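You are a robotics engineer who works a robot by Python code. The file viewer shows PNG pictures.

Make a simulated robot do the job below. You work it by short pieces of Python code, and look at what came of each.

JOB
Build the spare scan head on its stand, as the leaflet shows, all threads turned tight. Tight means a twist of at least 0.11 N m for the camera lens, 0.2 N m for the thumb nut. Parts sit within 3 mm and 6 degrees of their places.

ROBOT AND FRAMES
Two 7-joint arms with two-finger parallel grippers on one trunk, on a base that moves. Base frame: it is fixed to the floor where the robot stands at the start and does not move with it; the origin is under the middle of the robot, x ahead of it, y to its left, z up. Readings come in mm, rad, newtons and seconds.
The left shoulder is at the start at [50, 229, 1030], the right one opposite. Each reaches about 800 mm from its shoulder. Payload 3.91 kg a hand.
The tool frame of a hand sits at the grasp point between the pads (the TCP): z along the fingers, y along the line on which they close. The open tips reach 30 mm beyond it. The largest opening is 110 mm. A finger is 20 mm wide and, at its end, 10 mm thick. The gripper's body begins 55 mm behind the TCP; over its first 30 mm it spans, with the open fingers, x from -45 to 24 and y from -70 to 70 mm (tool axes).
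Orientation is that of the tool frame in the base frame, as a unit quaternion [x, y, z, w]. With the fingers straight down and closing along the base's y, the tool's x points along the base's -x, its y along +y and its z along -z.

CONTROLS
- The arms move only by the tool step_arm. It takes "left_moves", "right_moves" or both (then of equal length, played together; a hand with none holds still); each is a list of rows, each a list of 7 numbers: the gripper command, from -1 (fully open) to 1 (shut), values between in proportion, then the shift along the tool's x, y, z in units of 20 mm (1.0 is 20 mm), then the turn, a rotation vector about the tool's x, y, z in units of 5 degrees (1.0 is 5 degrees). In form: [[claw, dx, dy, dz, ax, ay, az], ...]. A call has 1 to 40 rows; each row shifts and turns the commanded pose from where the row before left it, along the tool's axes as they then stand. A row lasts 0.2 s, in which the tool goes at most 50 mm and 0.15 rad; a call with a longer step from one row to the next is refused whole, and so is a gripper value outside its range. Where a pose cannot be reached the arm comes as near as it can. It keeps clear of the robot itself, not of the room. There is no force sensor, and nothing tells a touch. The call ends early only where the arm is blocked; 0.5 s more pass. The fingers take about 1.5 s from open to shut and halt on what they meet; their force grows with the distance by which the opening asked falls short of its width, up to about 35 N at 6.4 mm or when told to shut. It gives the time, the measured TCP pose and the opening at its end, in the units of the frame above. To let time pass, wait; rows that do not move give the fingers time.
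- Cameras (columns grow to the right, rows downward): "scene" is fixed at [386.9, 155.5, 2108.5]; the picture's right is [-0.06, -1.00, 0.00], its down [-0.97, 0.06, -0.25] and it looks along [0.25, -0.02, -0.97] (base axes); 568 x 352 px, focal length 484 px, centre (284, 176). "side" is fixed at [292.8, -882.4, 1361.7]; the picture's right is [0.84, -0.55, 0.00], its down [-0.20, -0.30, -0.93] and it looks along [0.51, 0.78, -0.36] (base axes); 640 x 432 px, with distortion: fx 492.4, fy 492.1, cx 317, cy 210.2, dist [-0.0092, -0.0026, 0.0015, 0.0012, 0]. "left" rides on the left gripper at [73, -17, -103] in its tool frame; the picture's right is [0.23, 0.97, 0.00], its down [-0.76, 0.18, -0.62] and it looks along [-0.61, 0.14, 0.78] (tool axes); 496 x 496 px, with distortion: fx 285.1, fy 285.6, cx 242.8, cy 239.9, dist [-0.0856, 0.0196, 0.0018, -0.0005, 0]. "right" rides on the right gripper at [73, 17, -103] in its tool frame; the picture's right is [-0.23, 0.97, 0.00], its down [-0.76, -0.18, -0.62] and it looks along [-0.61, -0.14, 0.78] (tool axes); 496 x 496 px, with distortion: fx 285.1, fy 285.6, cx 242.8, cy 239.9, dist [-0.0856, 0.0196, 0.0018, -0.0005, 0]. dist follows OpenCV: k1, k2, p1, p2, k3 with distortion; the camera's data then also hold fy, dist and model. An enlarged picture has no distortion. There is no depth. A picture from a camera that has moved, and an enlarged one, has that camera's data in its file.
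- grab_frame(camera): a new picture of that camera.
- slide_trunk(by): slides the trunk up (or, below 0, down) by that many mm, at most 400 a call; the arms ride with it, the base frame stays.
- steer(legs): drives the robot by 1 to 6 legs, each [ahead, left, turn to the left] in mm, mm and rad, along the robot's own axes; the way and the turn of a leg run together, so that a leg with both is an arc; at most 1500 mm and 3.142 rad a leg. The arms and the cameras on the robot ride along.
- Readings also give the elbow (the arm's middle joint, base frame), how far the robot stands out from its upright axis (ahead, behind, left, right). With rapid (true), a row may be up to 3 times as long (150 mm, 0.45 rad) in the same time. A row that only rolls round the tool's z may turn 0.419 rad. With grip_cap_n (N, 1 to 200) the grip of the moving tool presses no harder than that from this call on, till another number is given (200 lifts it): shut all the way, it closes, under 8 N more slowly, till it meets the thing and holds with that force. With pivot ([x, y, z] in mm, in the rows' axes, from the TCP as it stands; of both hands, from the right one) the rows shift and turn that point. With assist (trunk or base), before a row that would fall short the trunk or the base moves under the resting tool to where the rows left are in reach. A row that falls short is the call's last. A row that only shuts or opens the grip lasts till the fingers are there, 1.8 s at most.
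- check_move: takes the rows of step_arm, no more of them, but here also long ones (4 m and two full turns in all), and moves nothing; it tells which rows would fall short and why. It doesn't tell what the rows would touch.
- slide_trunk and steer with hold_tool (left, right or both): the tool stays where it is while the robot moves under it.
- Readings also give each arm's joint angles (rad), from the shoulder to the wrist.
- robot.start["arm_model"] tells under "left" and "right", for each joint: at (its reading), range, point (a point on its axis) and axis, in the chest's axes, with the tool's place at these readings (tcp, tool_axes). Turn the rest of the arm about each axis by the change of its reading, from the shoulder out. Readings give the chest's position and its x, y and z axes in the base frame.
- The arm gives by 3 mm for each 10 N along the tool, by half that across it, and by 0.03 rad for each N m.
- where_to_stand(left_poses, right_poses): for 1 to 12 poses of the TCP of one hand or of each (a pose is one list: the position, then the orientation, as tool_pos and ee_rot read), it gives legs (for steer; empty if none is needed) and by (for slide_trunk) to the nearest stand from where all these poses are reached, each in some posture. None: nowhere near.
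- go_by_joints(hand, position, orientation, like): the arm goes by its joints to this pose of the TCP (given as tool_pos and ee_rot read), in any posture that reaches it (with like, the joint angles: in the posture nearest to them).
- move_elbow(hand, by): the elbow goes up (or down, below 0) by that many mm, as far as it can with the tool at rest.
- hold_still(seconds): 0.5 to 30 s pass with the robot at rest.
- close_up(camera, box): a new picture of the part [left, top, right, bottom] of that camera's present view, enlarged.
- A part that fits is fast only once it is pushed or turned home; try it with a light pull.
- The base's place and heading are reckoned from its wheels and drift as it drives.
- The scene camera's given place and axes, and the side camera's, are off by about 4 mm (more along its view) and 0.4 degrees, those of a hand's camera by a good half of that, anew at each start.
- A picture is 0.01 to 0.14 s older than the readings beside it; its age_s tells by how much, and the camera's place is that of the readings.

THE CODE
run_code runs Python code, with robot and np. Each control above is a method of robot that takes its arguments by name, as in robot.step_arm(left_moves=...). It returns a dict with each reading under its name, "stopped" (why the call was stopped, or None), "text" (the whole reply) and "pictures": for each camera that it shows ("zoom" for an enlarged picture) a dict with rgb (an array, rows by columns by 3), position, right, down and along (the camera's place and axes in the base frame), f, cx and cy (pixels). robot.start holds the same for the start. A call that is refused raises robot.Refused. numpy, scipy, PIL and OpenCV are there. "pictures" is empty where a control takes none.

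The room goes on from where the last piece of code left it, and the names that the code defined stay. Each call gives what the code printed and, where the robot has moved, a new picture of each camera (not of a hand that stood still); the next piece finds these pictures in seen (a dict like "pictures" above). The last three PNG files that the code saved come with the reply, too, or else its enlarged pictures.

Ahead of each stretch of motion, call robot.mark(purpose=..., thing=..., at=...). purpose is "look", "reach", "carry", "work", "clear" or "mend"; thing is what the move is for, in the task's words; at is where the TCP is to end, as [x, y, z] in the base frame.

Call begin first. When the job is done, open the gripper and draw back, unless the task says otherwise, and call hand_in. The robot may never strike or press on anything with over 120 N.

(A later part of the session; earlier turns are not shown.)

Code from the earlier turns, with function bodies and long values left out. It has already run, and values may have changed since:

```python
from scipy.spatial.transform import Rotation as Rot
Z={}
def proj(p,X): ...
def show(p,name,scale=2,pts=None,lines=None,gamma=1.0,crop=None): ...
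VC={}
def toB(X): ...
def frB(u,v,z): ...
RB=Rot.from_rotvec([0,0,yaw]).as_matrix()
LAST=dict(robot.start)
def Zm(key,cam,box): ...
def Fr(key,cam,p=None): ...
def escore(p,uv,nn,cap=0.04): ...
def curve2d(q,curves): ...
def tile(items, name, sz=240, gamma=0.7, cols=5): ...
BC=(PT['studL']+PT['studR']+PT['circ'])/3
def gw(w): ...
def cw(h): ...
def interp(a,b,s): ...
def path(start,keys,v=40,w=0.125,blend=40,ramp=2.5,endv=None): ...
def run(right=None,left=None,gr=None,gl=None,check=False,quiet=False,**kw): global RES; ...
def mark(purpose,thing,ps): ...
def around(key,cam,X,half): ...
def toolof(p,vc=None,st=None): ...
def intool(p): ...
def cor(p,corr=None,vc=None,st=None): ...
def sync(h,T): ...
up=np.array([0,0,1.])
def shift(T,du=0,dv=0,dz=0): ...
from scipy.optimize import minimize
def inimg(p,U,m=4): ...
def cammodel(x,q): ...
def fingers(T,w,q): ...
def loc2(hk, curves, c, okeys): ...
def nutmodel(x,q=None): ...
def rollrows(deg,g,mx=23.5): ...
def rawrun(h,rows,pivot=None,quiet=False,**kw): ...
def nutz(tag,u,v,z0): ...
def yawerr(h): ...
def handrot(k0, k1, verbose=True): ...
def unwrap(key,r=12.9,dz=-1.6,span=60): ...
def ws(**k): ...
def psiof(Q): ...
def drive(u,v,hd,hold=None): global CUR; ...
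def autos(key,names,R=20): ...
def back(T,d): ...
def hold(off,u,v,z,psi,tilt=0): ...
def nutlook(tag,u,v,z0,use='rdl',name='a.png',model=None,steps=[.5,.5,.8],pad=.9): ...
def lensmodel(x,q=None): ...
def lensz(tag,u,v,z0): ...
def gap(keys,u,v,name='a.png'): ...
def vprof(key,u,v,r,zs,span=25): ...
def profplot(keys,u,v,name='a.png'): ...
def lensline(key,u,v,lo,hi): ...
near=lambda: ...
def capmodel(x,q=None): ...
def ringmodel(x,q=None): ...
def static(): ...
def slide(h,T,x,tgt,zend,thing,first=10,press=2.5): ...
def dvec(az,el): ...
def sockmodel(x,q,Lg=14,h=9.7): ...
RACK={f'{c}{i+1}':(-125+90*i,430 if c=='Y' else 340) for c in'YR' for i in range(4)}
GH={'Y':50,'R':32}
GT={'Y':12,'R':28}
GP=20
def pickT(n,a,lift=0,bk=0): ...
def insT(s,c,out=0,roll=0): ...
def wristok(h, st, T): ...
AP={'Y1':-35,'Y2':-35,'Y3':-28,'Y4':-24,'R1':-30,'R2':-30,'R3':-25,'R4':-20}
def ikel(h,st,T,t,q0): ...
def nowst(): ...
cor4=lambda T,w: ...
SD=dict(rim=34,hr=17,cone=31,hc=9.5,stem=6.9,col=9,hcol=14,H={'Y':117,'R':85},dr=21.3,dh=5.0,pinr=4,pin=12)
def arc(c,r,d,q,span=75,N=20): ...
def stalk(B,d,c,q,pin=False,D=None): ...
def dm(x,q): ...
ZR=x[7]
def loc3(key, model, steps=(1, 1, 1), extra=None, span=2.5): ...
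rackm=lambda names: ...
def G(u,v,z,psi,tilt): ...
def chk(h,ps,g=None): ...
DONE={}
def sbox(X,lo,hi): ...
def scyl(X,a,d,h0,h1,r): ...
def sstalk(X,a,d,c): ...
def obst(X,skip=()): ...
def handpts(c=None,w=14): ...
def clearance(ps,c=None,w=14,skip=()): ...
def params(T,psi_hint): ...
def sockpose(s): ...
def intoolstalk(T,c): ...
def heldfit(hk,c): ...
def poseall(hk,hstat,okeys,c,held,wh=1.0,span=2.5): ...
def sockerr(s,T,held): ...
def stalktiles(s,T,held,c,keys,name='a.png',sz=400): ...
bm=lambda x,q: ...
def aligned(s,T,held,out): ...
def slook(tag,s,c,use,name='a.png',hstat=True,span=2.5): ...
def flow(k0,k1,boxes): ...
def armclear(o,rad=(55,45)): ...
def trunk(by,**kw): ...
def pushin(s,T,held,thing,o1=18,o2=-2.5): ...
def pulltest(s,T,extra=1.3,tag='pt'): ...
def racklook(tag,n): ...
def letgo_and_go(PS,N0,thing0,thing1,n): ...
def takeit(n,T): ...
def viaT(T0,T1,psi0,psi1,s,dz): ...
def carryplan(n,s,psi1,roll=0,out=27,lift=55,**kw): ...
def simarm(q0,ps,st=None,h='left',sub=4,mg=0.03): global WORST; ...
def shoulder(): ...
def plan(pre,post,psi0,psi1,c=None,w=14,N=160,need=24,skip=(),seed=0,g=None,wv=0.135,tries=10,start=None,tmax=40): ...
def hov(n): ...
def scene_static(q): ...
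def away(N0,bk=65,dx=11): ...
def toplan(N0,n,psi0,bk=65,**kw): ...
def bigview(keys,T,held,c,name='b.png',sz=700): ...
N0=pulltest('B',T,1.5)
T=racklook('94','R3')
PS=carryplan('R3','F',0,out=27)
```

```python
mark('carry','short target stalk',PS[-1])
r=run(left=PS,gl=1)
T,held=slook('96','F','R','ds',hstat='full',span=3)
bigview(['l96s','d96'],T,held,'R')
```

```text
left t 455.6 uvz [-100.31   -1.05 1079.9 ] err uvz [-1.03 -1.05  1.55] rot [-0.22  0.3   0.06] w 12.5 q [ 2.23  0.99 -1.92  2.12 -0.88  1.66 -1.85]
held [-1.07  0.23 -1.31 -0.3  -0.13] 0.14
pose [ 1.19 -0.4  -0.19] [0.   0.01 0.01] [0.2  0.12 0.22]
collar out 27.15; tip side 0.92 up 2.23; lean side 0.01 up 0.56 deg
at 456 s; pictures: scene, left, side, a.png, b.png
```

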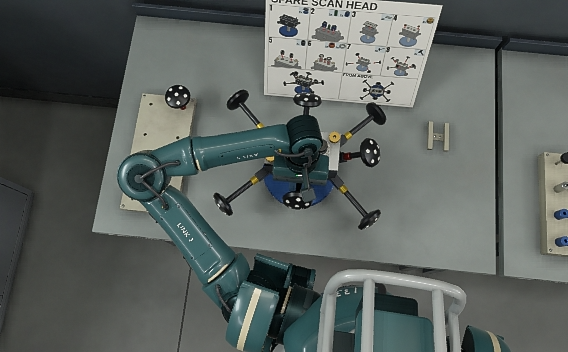

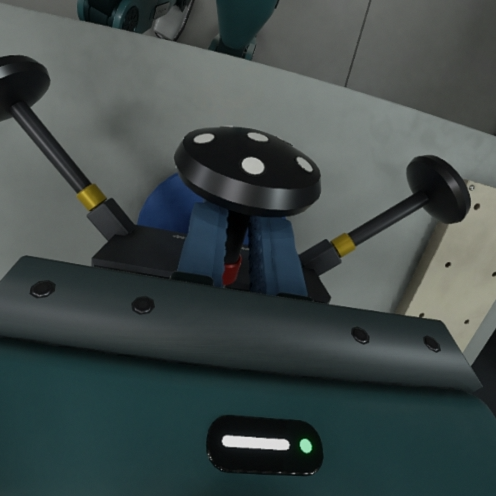

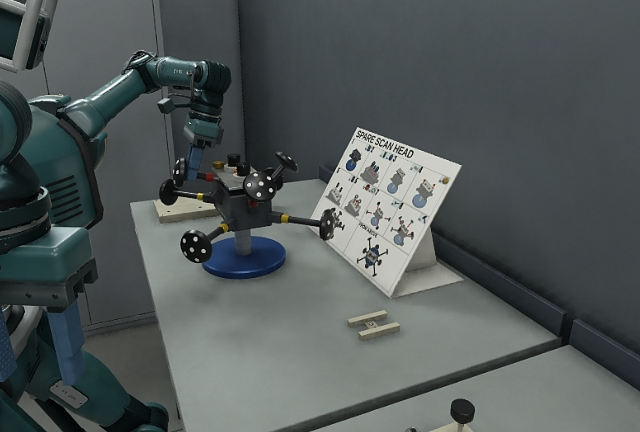

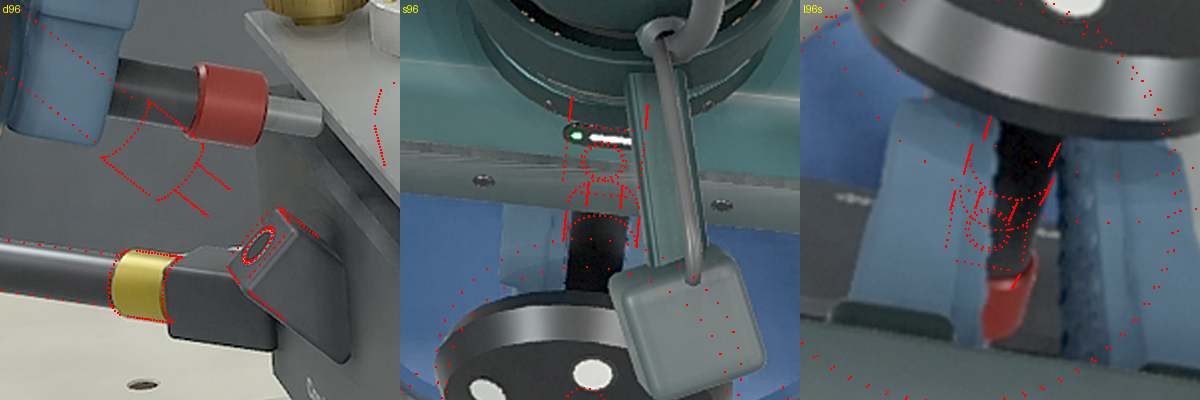

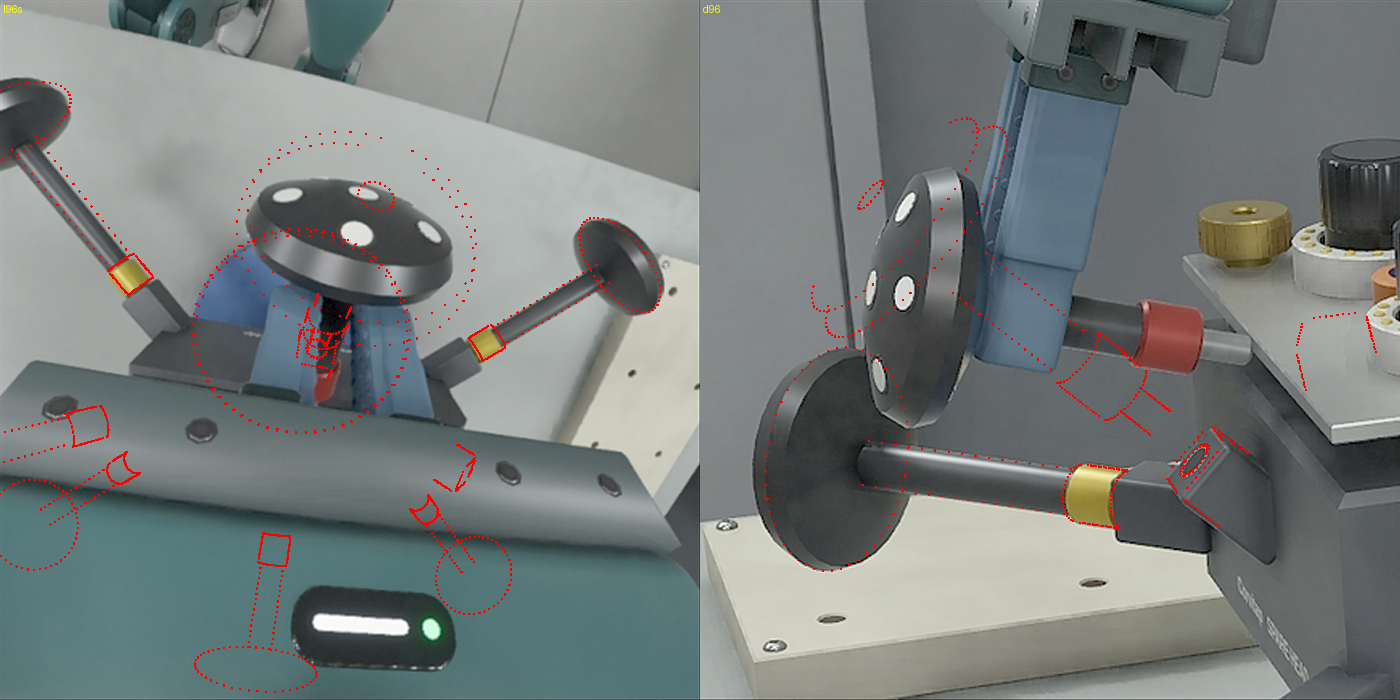

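```python
print(RES['text'][:300]); print(np.array([np.r_[toB(p[0]),params(p,70)[3:]] for p in PS]).round(1))
around('s96r','scene',frB(10,385,870),75); around('d96r','side',frB(-30,385,870),55); around('d96p','side',frB(-60,0,1050),25); around('s96b','scene',frB(0,0,1000),100)
it=[]
for k in('s96r','d96r','s96b'):
    q=cor(Z[k]); U=curve2d(q,scene_static(q)+rackm(['R4'])(q))[0]; sh=Z[k]['rgb'].shape
    H=proj(q,np.array([frB(*RACK[n],ZR) for n in RACK])); U=np.vstack([U,H])
    it.append((Z[k],k,[U],np.array(sh[1::-1])/2,sh[0]/2))
tile(it,'a.png',560,.6)
show(cor(Z['d96p']),'b.png',1.6,gamma=.6)
```

```text
t: 455.6
left_tool_pos: [627.8, 109.2, 1079.9]
left_ee_rot: [0.085, 0.985, 0.011, -0.15]
left_width: 12.5
left_joint angles: [2.225, 0.991, -1.92, 2.115, -0.878, 1.656, -1.848]
left_elbow: [631.5, 398.2, 1251.7]
right_tool_pos: [280.4, -463.6, 1108.6]
right_ee_rot: [-0.443, 0.897, 0.0, 0.001]
right_
[[  42.3  352.6  913.2  135.   -62. ]
 [  42.1  352.4  936.7  135.   -62. ]
 [  29.7  332.3  965.8  130.6  -59.2]
 [  11.5  303.1  978.   124.1  -55.1]
 [  -6.6  273.9  988.4  117.7  -51. ]
 [ -24.5  245.1  998.7  111.2  -47. ]
 [ -37.   224.2 1007.1  104.4  -43.6]
 [ -45.7  209.1 1014.1   97.5  -40.5]
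 [ -52.7  196.6 1020.4   90.4  -37.6]
 [ -58.4  185.9 1026.3   83.3  -34.6]
 [ -63.5  176.3 1031.9   76.1  -31.6]
 [ -68.3  167.  1037.4   69.   -28.6]
 [ -73.1  157.8 1042.9   61.8  -25.5]
 [ -77.9  148.4 1048.4   54.6  -22.5]
 [ -82.8  138.  1054.1   47.4  -19.8]
 [ -87.9  126.1 1059.9   40.1  -17.4]
 [ -93.1  111.8 1066.1   32.8  -15.5]
 [ -98.6   93.7 1072.7   25.4  -14.4]
 [-104.6   68.5 1080.    17.9  -14.7]
 [-110.6   39.7 1087.6   10.4  -15.7]
 [-114.3   10.9 1092.8    2.8  -16.6]
 [-104.8    0.  1083.9   -0.   -17. ]
 [ -99.3    0.  1078.4   -0.   -17. ]]
at 456 s; pictures: a.png, b.png
```

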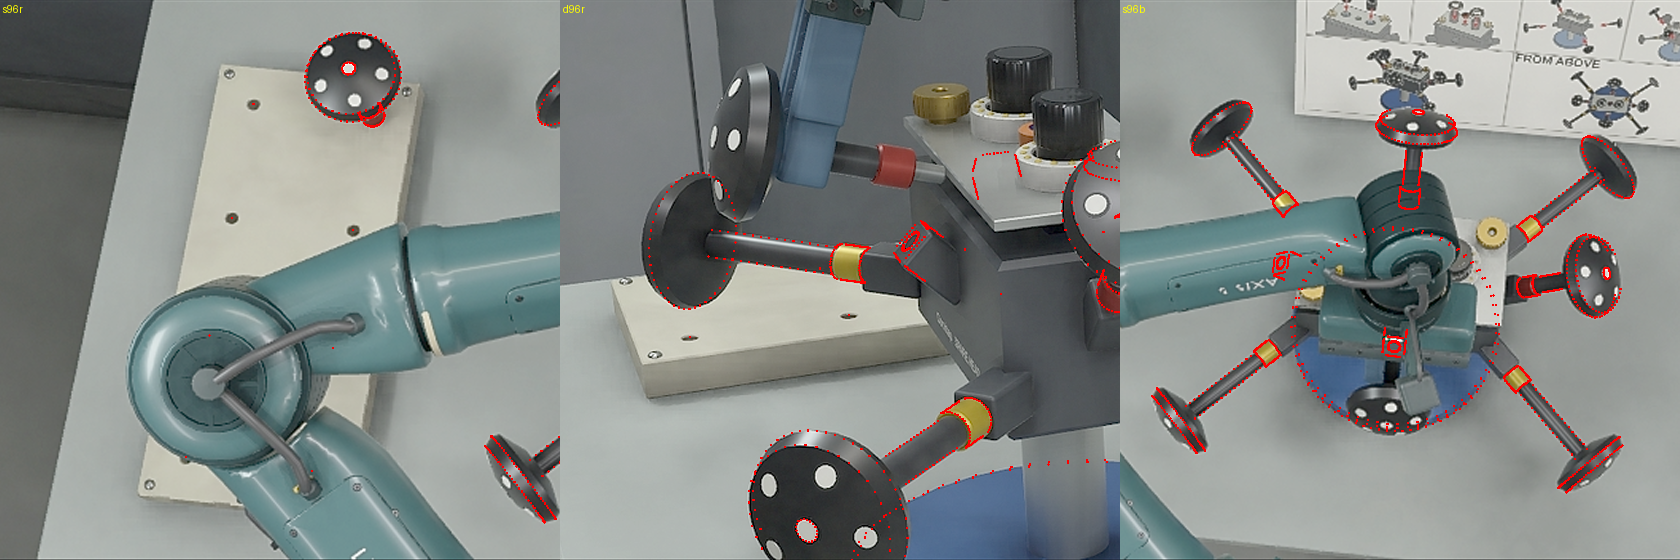

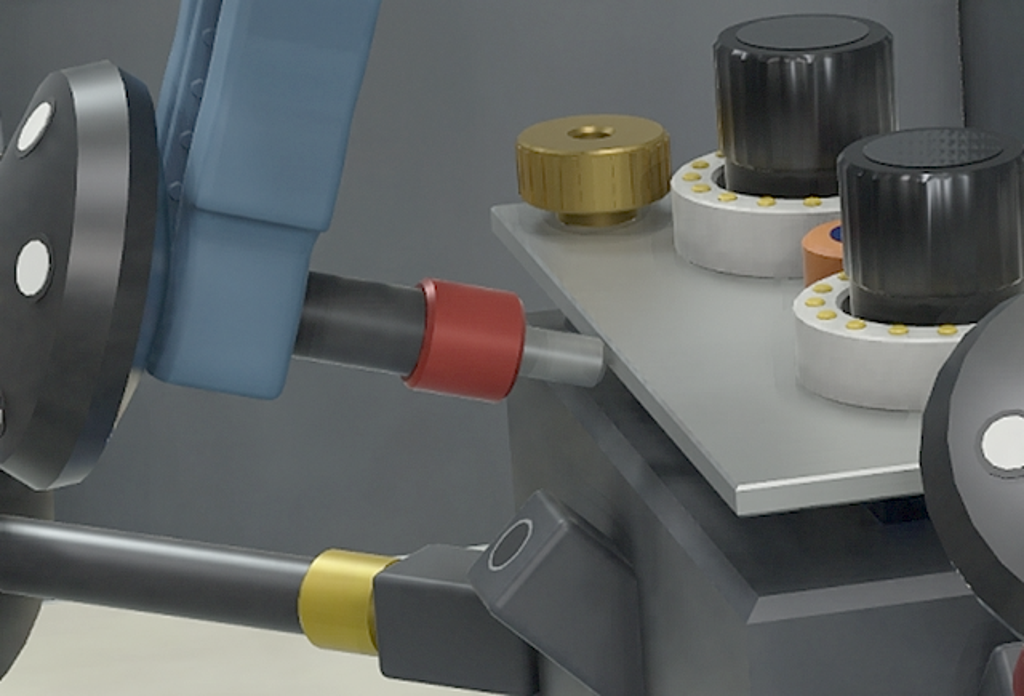

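```python
VC.pop(Z['l96h']['pose'],None)
best=[]
for gt in(-6,-3,0,3):
    for gh in(46,50,54):
        GT['R'],GH['R']=gt,gh; p=Z['l96h']; q=intool(p); t=np.radians(gt); s=np.array([np.cos(t),0,-np.sin(t)])
        for n_ in(-6,-3,0,3):
            U,N=curve2d(q,stalk(np.array([0,0,GP+n_])-gh*s,s,'R',q)); m=inimg(p,U); best.append((round(escore(p,U[m][None],N[m][None])[0],3),gt,gh,n_))
best.sort(reverse=True); print(best[:6])
def heldfit2(hk,c,x0,keys=(),T=None,st=np.array([2,.3,2,2,.3])):
    p=Z[hk]; q=intool(p); qs={k:cor(Z[k]) for k in keys}
    def bd(x):
        t=np.radians(x[3]); d=np.array([np.cos(t),np.radians(x[4]),-np.sin(t)]); d/=np.linalg.norm(d); return np.array([0,x[1],x[2]])-x[0]*d,d
    def f(x):
        B,d=bd(x); U,N=curve2d(q,stalk(B,d,c,q)); m=inimg(p,U); t=escore(p,U[m][None],N[m][None])[0]
        for k in keys:
            U,N=curve2d(qs[k],stalk(T[0]+T[1]@B,T[1]@d,c,qs[k],True)); m=inimg(Z[k],U); t+=escore(Z[k],U[m][None],N[m][None])[0]
        return -t+0.004*((x[1]/.4)**2+(x[4]/.4)**2)
    rng=np.random.default_rng(0); x0=np.array(x0,float); C=sorted([(f(x),tuple(x)) for x in x0+st*2*rng.uniform(-1,1,(500,5))])[:5]
    r=min((minimize(f,np.array(x,float),method='Nelder-Mead',options=dict(initial_simplex=np.vstack([x,x+np.diag(st*.3)]),xatol=.02,fatol=1e-4,maxfev=500)) for _,x in C),key=lambda r:r.fun)
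    print('held2',r.x,round(-r.fun,2)); return bd(r.x),r.x
held,xh=heldfit2('l96h','R',[best[0][2],0,GP+best[0][3],best[0][1],0])
T=poseall('l96h',['l96s'],['d96','s96'],'R',held,span=2.5)
held,xh=heldfit2('l96h','R',xh,['d96'],T,st=np.array([.5,.2,.5,.5,.2]))
B,d=sockerr('F',T,held); print('tip',toB(B-15*d),'dir',d@RB)
bigview(['l96s','d96'],T,held,'R')
```

```text
[(np.float64(0.239), 3, 46, 0), (np.float64(0.235), 3, 46, -6), (np.float64(0.221), 0, 46, -3), (np.float64(0.217), 3, 50, 0), (np.float64(0.217), 0, 50, -3), (np.float64(0.214), 0, 50, 0)]
held2 [47.79  0.03 17.85 -0.58 -0.28] 0.44
pose [-1.06  0.72 -0.17] [-0.01 -0.06 -0.06] [0.23 0.44 0.35]
held2 [47.79 -0.01 17.83 -0.63 -0.2 ] 0.94
collar out 21.79; tip side -0.13 up 31.17; lean side 0.15 up -27.29 deg
tip [ -46.41    0.14 1045.26] dir [-0.96 -0.    0.28]
at 456 s; pictures: b.png
```

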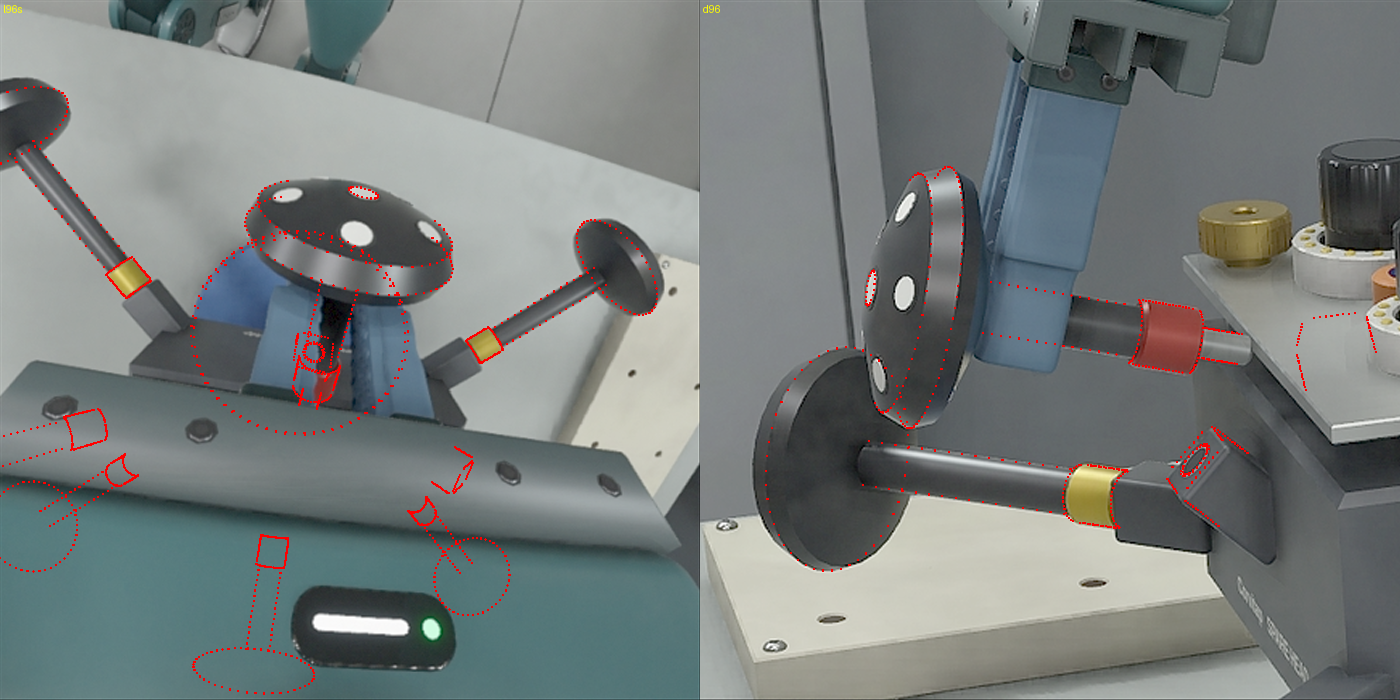

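```python
X0=T[0]+T[1]@np.array([-10,0,-70]); around('d96g','side',X0,45)
def boxpts(lo,hi,n=14):
    P=[]
    for ax in range(3):
        o=[i for i in range(3) if i!=ax]
        for a in(lo[o[0]],hi[o[0]]):
            for b in(lo[o[1]],hi[o[1]]):
                for t in np.linspace(lo[ax],hi[ax],n):
                    p=np.zeros(3); p[ax]=t; p[o[0]]=a; p[o[1]]=b; P.append(p)
    return np.array(P)
W1=boxpts([-24,-62,-110],[24,62,-55],30); W2=boxpts([-45,-17,-120],[-24,17,-62],25)
it=[]
for k,Tk in(('d96g',T),('d92',toolof(Z['l92h'])),('s92',toolof(Z['l92h']))):
    q=cor(Z[k]); U=proj(q,Tk[0]+np.vstack([W1,W2])@Tk[1].T); sh=Z[k]['rgb'].shape
    it.append((Z[k],k,[U],np.array(sh[1::-1])/2,sh[0]/2))
tile(it,'a.png',600,.55)
```

```text
at 456 s; pictures: a.png
```

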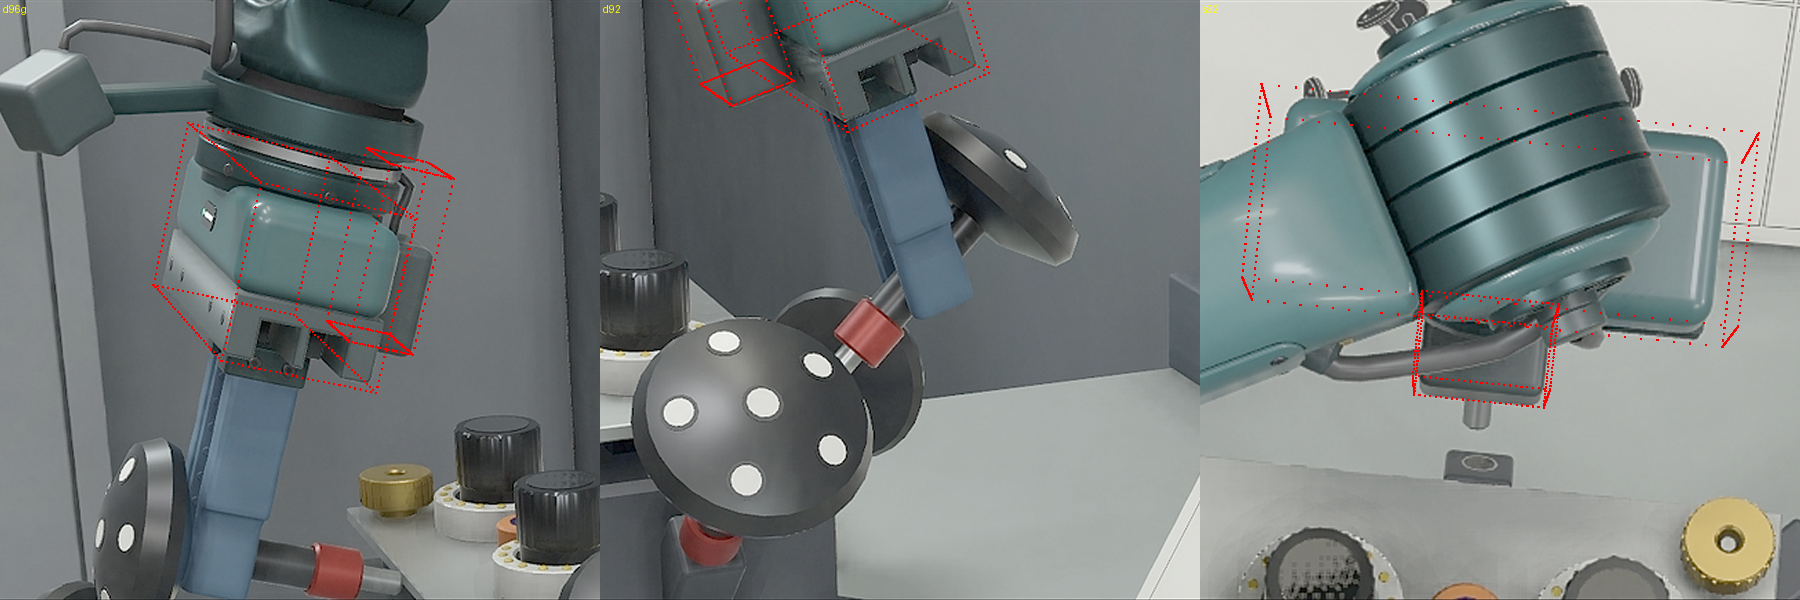

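```python
def surf(lo,hi,h=5):
    g=[np.linspace(a,b,max(2,int((b-a)/h)+1)) for a,b in zip(lo,hi)]; P=np.array(np.meshgrid(*g)).reshape(3,-1).T
    return P[(np.isclose(P,lo)|np.isclose(P,hi)).any(1)]
def hand2(w,held=None):
    P=np.vstack([surf([-24,-61,-112],[24,61,-55],6),surf([-45,-16,-102],[-24,16,-61],4),surf([-11,w/2,-55],[11,w/2+13,30]),surf([-11,-w/2-13,-55],[11,-w/2,30])])
    P=np.c_[P,np.zeros(len(P))]; P=np.vstack([P,[[75,-17,-105,26],[0,0,-130,42],[0,0,-160,42],[0,0,-190,55]]])
    if held is not None:
        B,s=held; b=np.cross(s,[0,1,0]); H=SD['H']['R']
        P=np.vstack([P,[[*(B+h*s),r] for h,r in((-12,4.3),(-6,4.3),(5,9),(12,9),(25,7))],[[*(B+(H-16)*s+26*(np.cos(a)*b+np.sin(a)*np.array([0,1,0]))),10] for a in np.linspace(0,6.28,17)]])
    return P
def clear2(ps,w,held=None,skip=()):
    H=hand2(w,held); best={}
    for i,(P,Q) in enumerate(ps):
        X=(P+H[:,:3]@Q.T-BC)@RB; o=obst(X,skip); o['cap']=scyl(X,np.zeros(3),up,1050,1068,14)
        for k in o:
            d=(o[k]-H[:,3]).min()
            if k not in best or d<best[k][0]: best[k]=(round(float(d),1),i)
    return sorted([(d,k,i) for k,(d,i) in best.items()])[:4]
def insH(s,held,out,roll):
    M,dd=sockpose(s); T1=aligned(s,T,held,out); R_=Rot.from_rotvec(np.radians(roll)*dd).as_matrix(); return (M+R_@(T1[0]-M),R_@T1[1])
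sync('left',T); q=LAST['left_joint angles']
for roll in(-60,-45,-30,-15,0,15,30,45,60):
    A=insH('F',held,-2,roll); K=[shift(T,-18,0,8),insH('F',held,30,roll),A,back(A,50)]; ps=path(cw('left'),K,v=15,blend=10)
    o=simarm(q,ps); print(roll,toB(A[0]-190*A[1][:,2]).round(),clear2([A,insH('F',held,20,roll)],13),'open',clear2([A,back(A,20),back(A,40)],26)[:2],chk('left',ps,1)[0],o[-1][0],armclear(o)[:1])
```

```text
-60 [ -23. -179. 1124.] [(-16.2, 'stalkR', 0), (-6.6, 'body', 0), (6.0, 'lensR', 0), (9.7, 'ringR', 0)] open [(-19.6, 'stalkR', 1), (-6.6, 'body', 0)] True [ 2.31 -0.1  -2.54  1.65 -0.63  1.98 -2.5 ] [(-1, 'stalkR', 11)]
-45 [   8. -146. 1154.] [(-0.8, 'body', 0), (-0.4, 'ringR', 0), (-0.3, 'lensR', 0), (0.9, 'stalkR', 0)] open [(-1.4, 'stalkR', 2), (-0.8, 'body', 0)] True [ 2.32  0.06 -2.53  1.58 -0.55  1.98 -2.49] [(7, 'stalkR', 10)]
-30 [  31. -103. 1178.] [(-10.2, 'lensR', 0), (-0.3, 'ringR', 0), (10.3, 'body', 0), (13.4, 'cap', 0)] open [(-10.2, 'lensR', 0), (-0.3, 'ringR', 0)] True [ 2.28  0.3  -2.42  1.57 -0.54  1.98 -2.37] [(39, 'stalkR', 8)]
-15 [  45.  -53. 1192.] [(-10.0, 'lensR', 0), (4.9, 'cap', 0), (6.2, 'lensL', 0), (6.5, 'ringR', 0)] open [(-10.0, 'lensR', 0), (4.9, 'cap', 0)] True [ 2.18  0.57 -2.2   1.59 -0.56  1.98 -2.2 ] [(58, 'lensR', 7)]
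0 [  50.    1. 1197.] [(5.2, 'cap', 0), (6.2, 'lensL', 0), (6.6, 'lensR', 0), (11.3, 'ringL', 0)] open [(5.2, 'cap', 0), (6.2, 'lensL', 0)] True [ 2.04  0.82 -1.96  1.63 -0.59  1.94 -2.07] [(57, 'stalkB', 7)]
15 [  45.   55. 1192.] [(-10.3, 'lensL', 0), (5.0, 'cap', 0), (5.3, 'nutL', 0), (6.3, 'ringL', 0)] open [(-10.3, 'lensL', 0), (5.0, 'cap', 0)] True [ 2.05  1.   -1.95  1.69 -0.54  1.82 -2.08] [(58, 'lensL', 7)]
30 [  30.  104. 1177.] [(-10.2, 'lensL', 0), (-0.6, 'ringL', 0), (2.6, 'nutL', 0), (10.0, 'body', 0)] open [(-10.2, 'lensL', 0), (-0.6, 'ringL', 0)] True [ 2.04  1.2  -1.95  1.77 -0.49  1.68 -2.1 ] [(54, 'lensL', 8)]
45 [   6.  147. 1153.] [(-7.1, 'nutL', 0), (-1.2, 'body', 0), (-0.0, 'ringL', 0), (0.2, 'lensL', 0)] open [(-7.1, 'nutL', 0), (-1.2, 'body', 0)] True [ 2.03  1.4  -1.97  1.86 -0.44  1.53 -2.14] [(61, 'lensL', 10)]
60 [ -24.  180. 1123.] [(-7.1, 'nutL', 0), (-6.3, 'body', 0), (6.4, 'lensL', 0), (10.2, 'ringL', 0)] open [(-7.1, 'nutL', 0), (-6.3, 'body', 0)] True [ 2.02  1.59 -2.02  1.96 -0.38  1.38 -2.22] [(62, 'nutL', 11)]
at 456 s; pictures: scene, side
```

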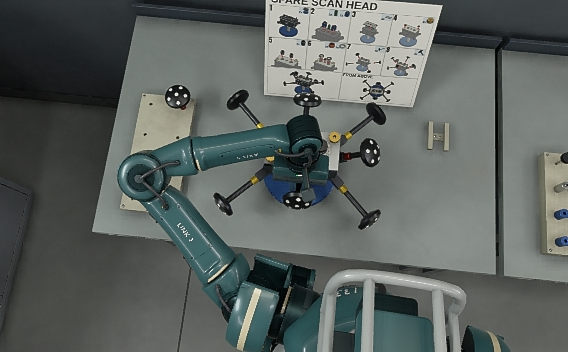

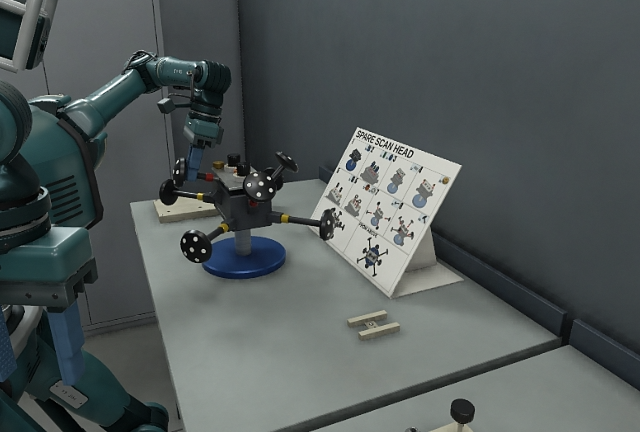

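```python
A=insH('F',held,25,0); K=[shift(interp(T,A,0.15),-10,0,4),A]; ps=path(cw('left'),K,v=8,w=.08,blend=8,ramp=2)
print(len(ps),clear2(ps,13,held),chk('left',ps+[insH('F',held,10,0),insH('F',held,-3,0)],1))
print(np.array([toB(p[0]+p[1]@(held[0]-15*held[1])) for p in ps]).round(1))
cl=clear2(ps[1:],13,held)
if cl[0][0]>0.5:
    mark('mend','short target stalk',A)
    run(left=ps,gl=1)
    def slook2(tag,s,xh):
        M,dd=sockpose(s); Zm('l'+tag+'h','left',[140,90,380,330]); Fr('l'+tag+'s','left'); around('d'+tag,'side',M+45*dd,38); around('s'+tag,'scene',M+50*dd,36)
        held,x=heldfit2('l'+tag+'h','R',xh,st=np.array([.7,.2,.7,.7,.2])); T=poseall('l'+tag+'h',['l'+tag+'s'],['d'+tag,'s'+tag],'R',held); held,x=heldfit2('l'+tag+'h','R',x,['d'+tag],T,st=np.array([.4,.2,.4,.4,.2]))
        sockerr(s,T,held); bigview(['l'+tag+'s','d'+tag],T,held,'R'); return T,held,x
    T,held,xh=slook2('97','F',xh)
```

```text
9 [(2.0, 'body', 0), (8.7, 'sockF', 8), (19.6, 'lensL', 8), (20.1, 'lensR', 8)] (True, 11, 'every row is in reach')
[[ -48.5    0.1 1045.3]
 [ -54.6    0.1 1045. ]
 [ -58.8    0.1 1041.9]
 [ -61.2    0.1 1038.1]
 [ -63.2    0.1 1034.3]
 [ -65.1    0.  1030.7]
 [ -67.3    0.  1027.2]
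 [ -69.     0.  1024.8]
 [ -69.6    0.  1024.1]]
left t 457.5 uvz [ -99.91    0.14 1080.5 ] err uvz [2.45 0.04 0.19] rot [ 0.24 -0.37  0.09] w 12.5 q [ 2.07  0.92 -1.97  1.87 -0.58  1.82 -1.97]
held2 [47.73 -0.01 17.88 -0.45 -0.16] 0.44
pose [-1.97  0.48 -0.96] [-0.   -0.28  0.02] [0.23 0.39 0.34]
held2 [47.86 -0.05 17.84 -0.72 -0.06] 0.91
collar out 24.43; tip side -1.17 up 0.72; lean side 0.18 up -1.89 deg
at 458 s; pictures: scene, left, side, b.png
```

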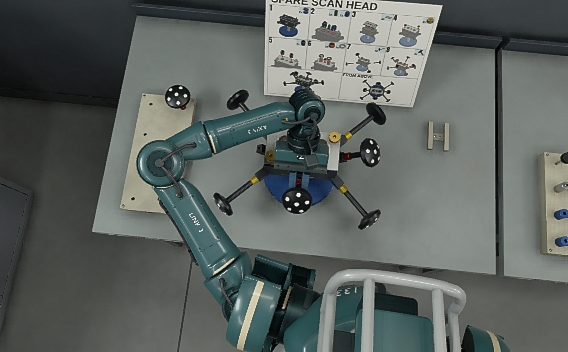

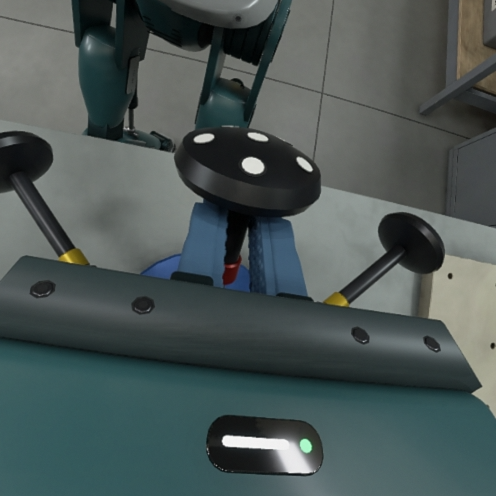

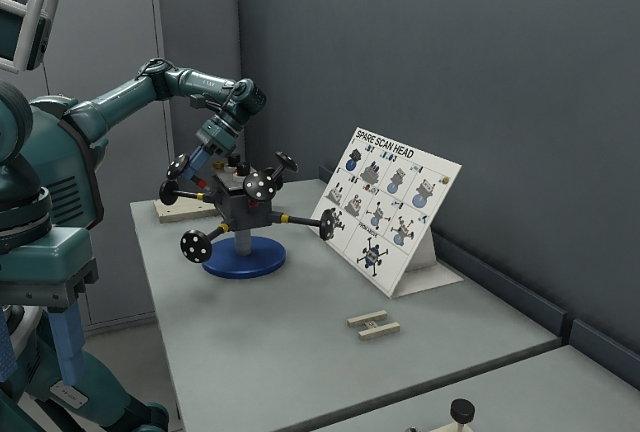

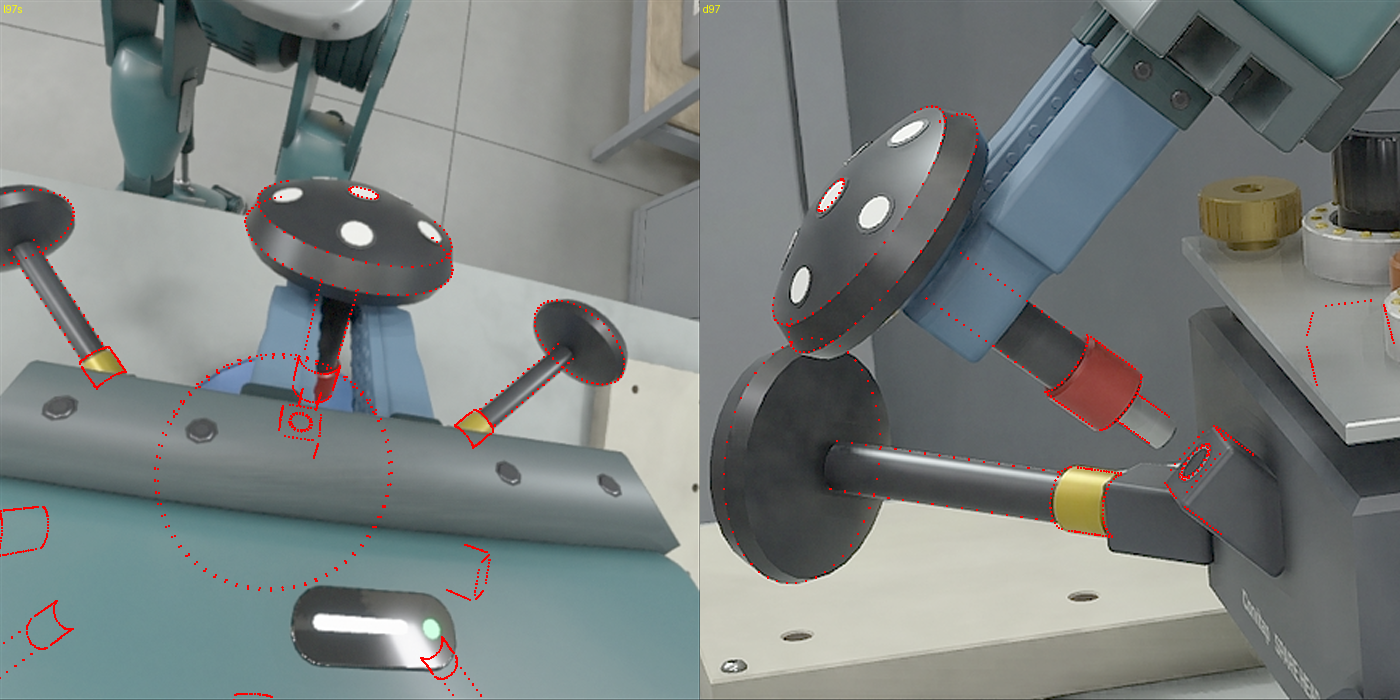

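```python
cl=clear2([aligned('F',T,held,o) for o in(18,8,0,-2.5)],13); print(cl)
if cl[0][0]>4:
    pushin('F',T,held,'short target stalk',o1=17.5,o2=-2.6)
    T,held,xh=slook2('98','F',xh)
```

```text
[(3.7, 'cap', 3), (4.4, 'lensL', 3), (4.6, 'lensR', 3), (9.8, 'ringL', 3)]
at 458 s; pictures: none, as the robot has not moved
```

```python
cl=clear2([aligned('F',T,held,o) for o in(18,8,0)],13); print(cl)
if cl[0][0]>4.5:
    pushin('F',T,held,'short target stalk',o1=17.5,o2=-2.6)
    T,held,xh=slook2('98','F',xh)
```

```text
[(5.4, 'cap', 2), (6.7, 'lensL', 2), (6.8, 'lensR', 2), (11.6, 'ringL', 2)]
(True, 10, 'every row is in reach')
left t 459.7 uvz [ -82.11   -0.61 1062.6 ] err uvz [-0.18 -0.74  1.34] rot [ 0.08 -0.02 -0.26] w 12.6 q [ 2.    0.88 -1.97  1.79 -0.61  1.84 -2.03]
load mm 1.0745129469827321
held2 [47.7  -0.02 17.84 -0.65 -0.33] 0.42
pose [-2.23  0.5   0.5 ] [0.03 0.02 0.04] [0.28 0.39 0.34]
held2 [47.72 -0.04 17.77 -0.75 -0.32] 0.86
collar out 0.30; tip side -0.49 up -0.17; lean side 0.20 up 0.00 deg
at 460 s; pictures: scene, left, side, b.png
```

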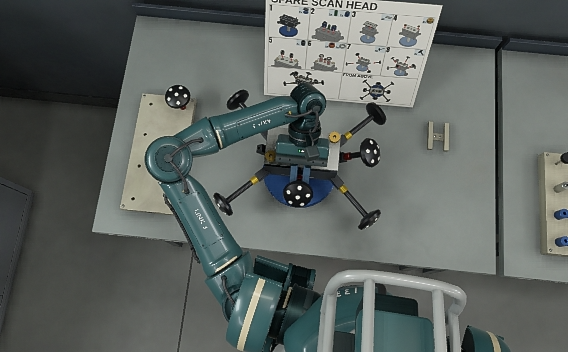

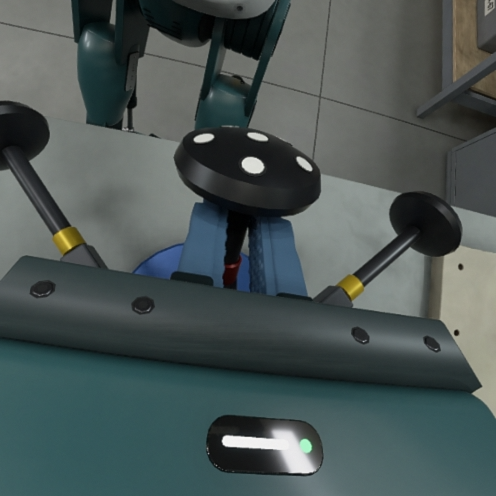

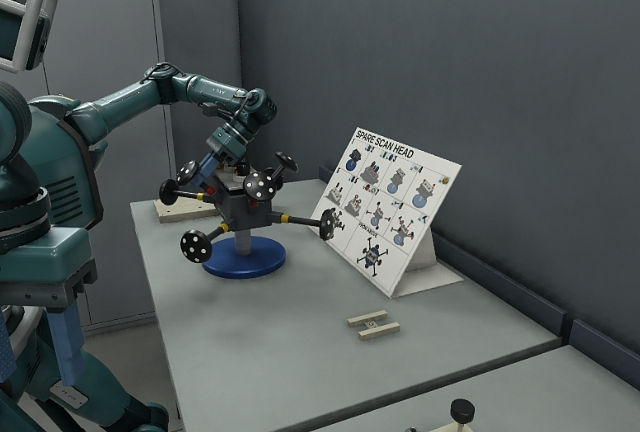

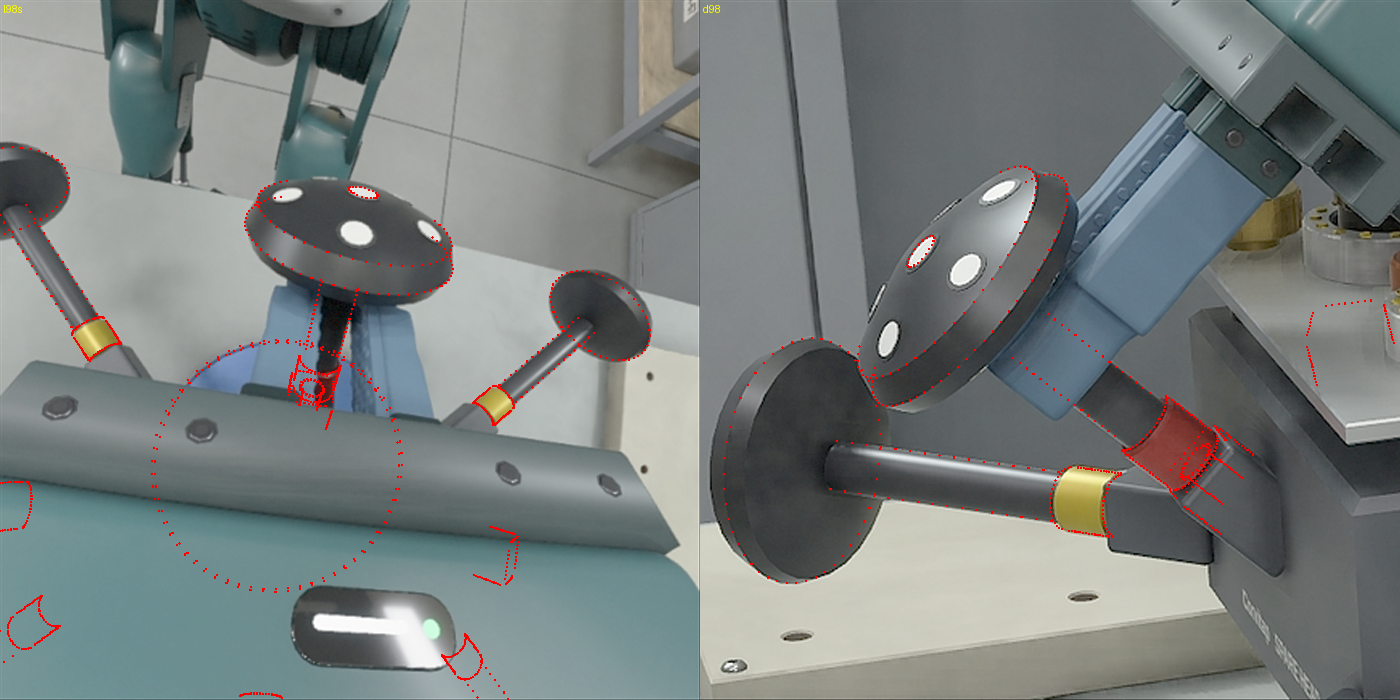

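```python
N0=pulltest('F',T,1.3)
DONE['F']='R'; GT['R'],GH['R']=28,33
for dx in(0,3,6): print(dx,clear2([interp(N0,away(N0,60,dx),s) for s in np.linspace(0,1,13)],30))
q=LAST['left_joint angles']
for a in(-15,-25,-35,-45):
    T0=away(N0,60,3); T1=pickT('R4',a,-20,92)
    K=[T0,viaT(T0,T1,0,180+a,.3,70),viaT(T0,T1,0,180+a,.7,80),T1,pickT('R4',a,-17,50),pickT('R4',a)]
    ps=path(N0,K,v=48,w=.145); o=simarm(q,ps); ok=chk('left',ps,gw(36))
    print(a,len(ps),o[-1][0],o[-1][1][3].round(),round(WORST),ok[0],ok[2][28:110] if not ok[0] else '',armclear(o)[:1])
```

```text
load was 2.76 mm; pulled to 1.30 mm; hand moved 0.07 mm
0 [(4.0, 'stalkF', 0), (5.5, 'cap', 0), (6.5, 'lensL', 2), (6.5, 'lensR', 2)]
3 [(4.0, 'stalkF', 0), (5.5, 'cap', 0), (6.0, 'lensL', 2), (6.0, 'lensR', 2)]
6 [(4.0, 'stalkF', 0), (5.5, 'cap', 0), (5.5, 'lensL', 2), (5.5, 'lensR', 2)]
-15 25 [ 2.19  1.78 -2.53  1.52 -0.74  0.25 -1.03] [-316.  378. 1100.] 0 True  [(55, 'stalkB', 0)]
-25 24 [ 2.11  1.69 -2.52  1.37 -0.23  0.47 -1.55] [-295.  377. 1117.] 0 True  [(55, 'stalkB', 0)]
-35 23 [ 1.99  1.56 -2.53  1.19  0.04  0.72 -1.79] [-262.  370. 1135.] 0 True  [(55, 'stalkB', 0)]
-45 22 [ 1.81  1.41 -2.52  0.97  0.23  1.01 -1.94] [-221.  356. 1143.] 0 True  [(55, 'stalkB', 0)]
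at 461 s; pictures: scene, side
```

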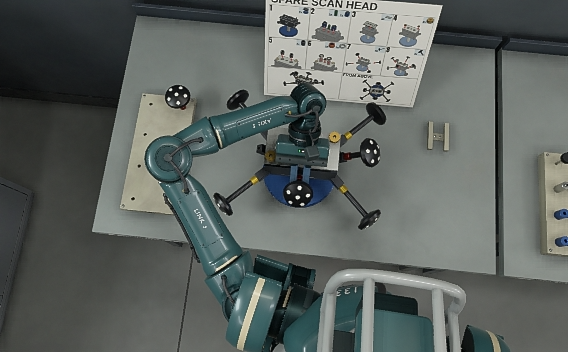

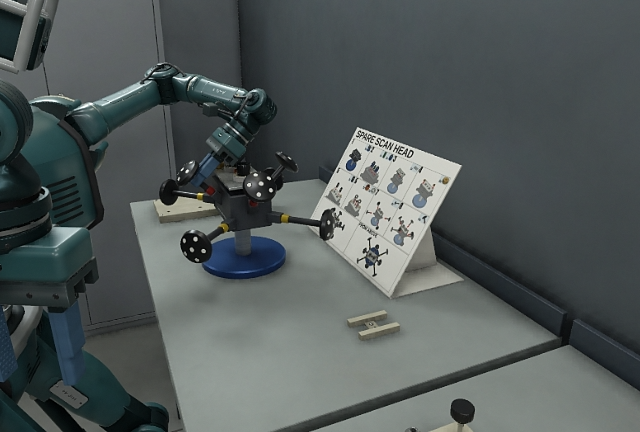

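```python
AP['R4']=-35
def retime(start,ps,caps):
    # resample a pose path so that step i is at most caps(distance from start) mm
    full=[start]+list(ps); dense=[interp(a,b,s) for a,b in zip(full,full[1:]) for s in np.linspace(0,1,21)[1:]]; idx=np.arange(1,len(dense)+1)/20.
    L=np.cumsum([np.linalg.norm(b[0]-a[0]) for a,b in zip([start]+dense,dense)]); dt=np.maximum(1/20.,np.diff(np.r_[0,L])/np.array([caps(l) for l in L])); t=np.cumsum(dt)
    n=int(np.ceil(t[-1])); return [dense[min(len(dense)-1,np.searchsorted(t,x-1e-9))] for x in np.linspace(0,t[-1],n+1)[1:]]
a=-35
PS=plan([away(N0,80,3)],[pickT('R4',a,-20,92),hov('R4')],0,180+a,None,36,g=gw(36),start=N0,N=200,wv=.14)
PS=retime(N0,PS,lambda l:14+0.45*l)
fine=[interp(a_,b_,s) for a_,b_ in zip([N0]+PS,PS) for s in(.33,.66,1)]
print(len(PS),clear2(fine,36),clear2(fine[15:],36)); o=simarm(LAST['left_joint angles'],PS); print(armclear(o),o[-1][0])
print(np.array([toB(p[0]) for p in PS[::2]]).round()); print(chk('left',PS+[pickT('R4',a)],gw(36)))
```

```text
plan: try 0 rows 23 clear [(24, 'lensL', 0), (25, 'R4', 16), (40, 'nutL', 6), (76, 'body', 8)] 40s
24 [(4.2, 'stalkF', 0), (6.4, 'lensL', 1), (6.5, 'lensR', 1), (7.3, 'cap', 0)] [(16.7, 'R4', 56), (25.1, 'rack', 56), (28.4, 'lensL', 3), (36.8, 'nutL', 0)]
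[(55, 'stalkB', 0), (84, 'rack', 23), (155, 'lensL', 6), (163, 'stalkNL', 7)] [ 2.23  1.77 -2.54  1.22 -0.37  0.81 -1.59]
[[ -78.    0. 1068.]
 [ -42.    7. 1104.]
 [ -34.   40. 1126.]
 [ -41.   76. 1134.]
 [ -42.  115. 1132.]
 [ -29.  165. 1107.]
 [ -11.  217. 1074.]
 [   8.  270. 1040.]
 [  26.  320. 1007.]
 [  42.  356.  975.]
 [  58.  382.  943.]
 [  89.  379.  915.]]
(True, 25, 'every row is in reach')
at 461 s; pictures: scene, side
```

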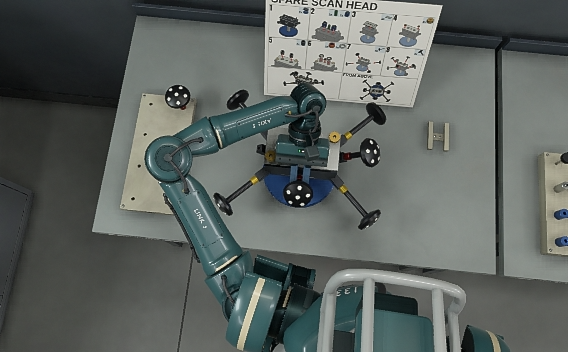

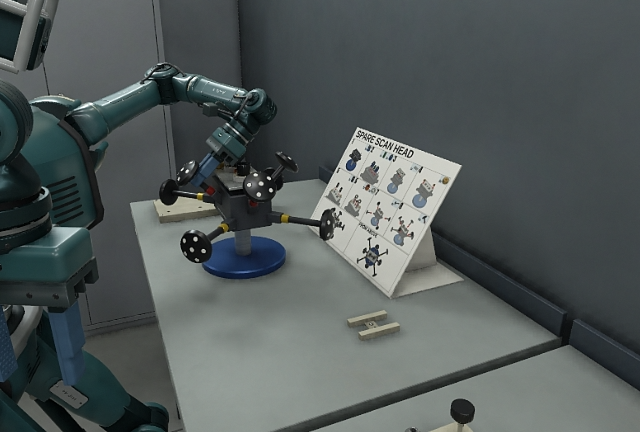

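```python
prof=[clear2([p],36)[0] for p in fine[:18]]; print([(d,k) for d,k,_ in prof])
if min(d for d,_,_ in prof[6:])>=8:
    letgo_and_go(PS,N0,'short target stalk','short target stalk','R4')
    T=racklook('99','R4')
```

```text
[(4.2, 'stalkF'), (4.3, 'stalkF'), (4.4, 'stalkF'), (4.8, 'stalkF'), (5.1, 'stalkF'), (5.4, 'stalkF'), (5.1, 'stalkF'), (7.6, 'stalkF'), (15.9, 'stalkF'), (20.7, 'stalkF'), (23.9, 'lensL'), (25.8, 'lensL'), (28.5, 'lensL'), (30.3, 'lensL'), (29.4, 'lensL'), (29.1, 'lensL'), (29.2, 'lensL'), (28.8, 'lensL')]
at 461 s; pictures: none, as the robot has not moved
```

```python
letgo_and_go(PS,N0,'short target stalk','short target stalk','R4')
T=racklook('99','R4')
```

```text
open 35.7
left t 466.5 uvz [ 97.01 374.44 909.5 ] err uvz [ 2.79 -1.1  -2.37] rot [-0.28  0.51 -0.36] w 35.7 q [ 1.99  1.7  -2.42  1.21 -0.18  0.8  -1.69]
elbow [-298.88  376.75 1123.5 ]
loc3 l99 [-1.13 -0.84  0.06] [] 0.64 tool [ 96.3  372.89 909.5 ] cmd [ 94.22 375.55 911.87]
at 466 s; pictures: scene, left, side, a.png
```

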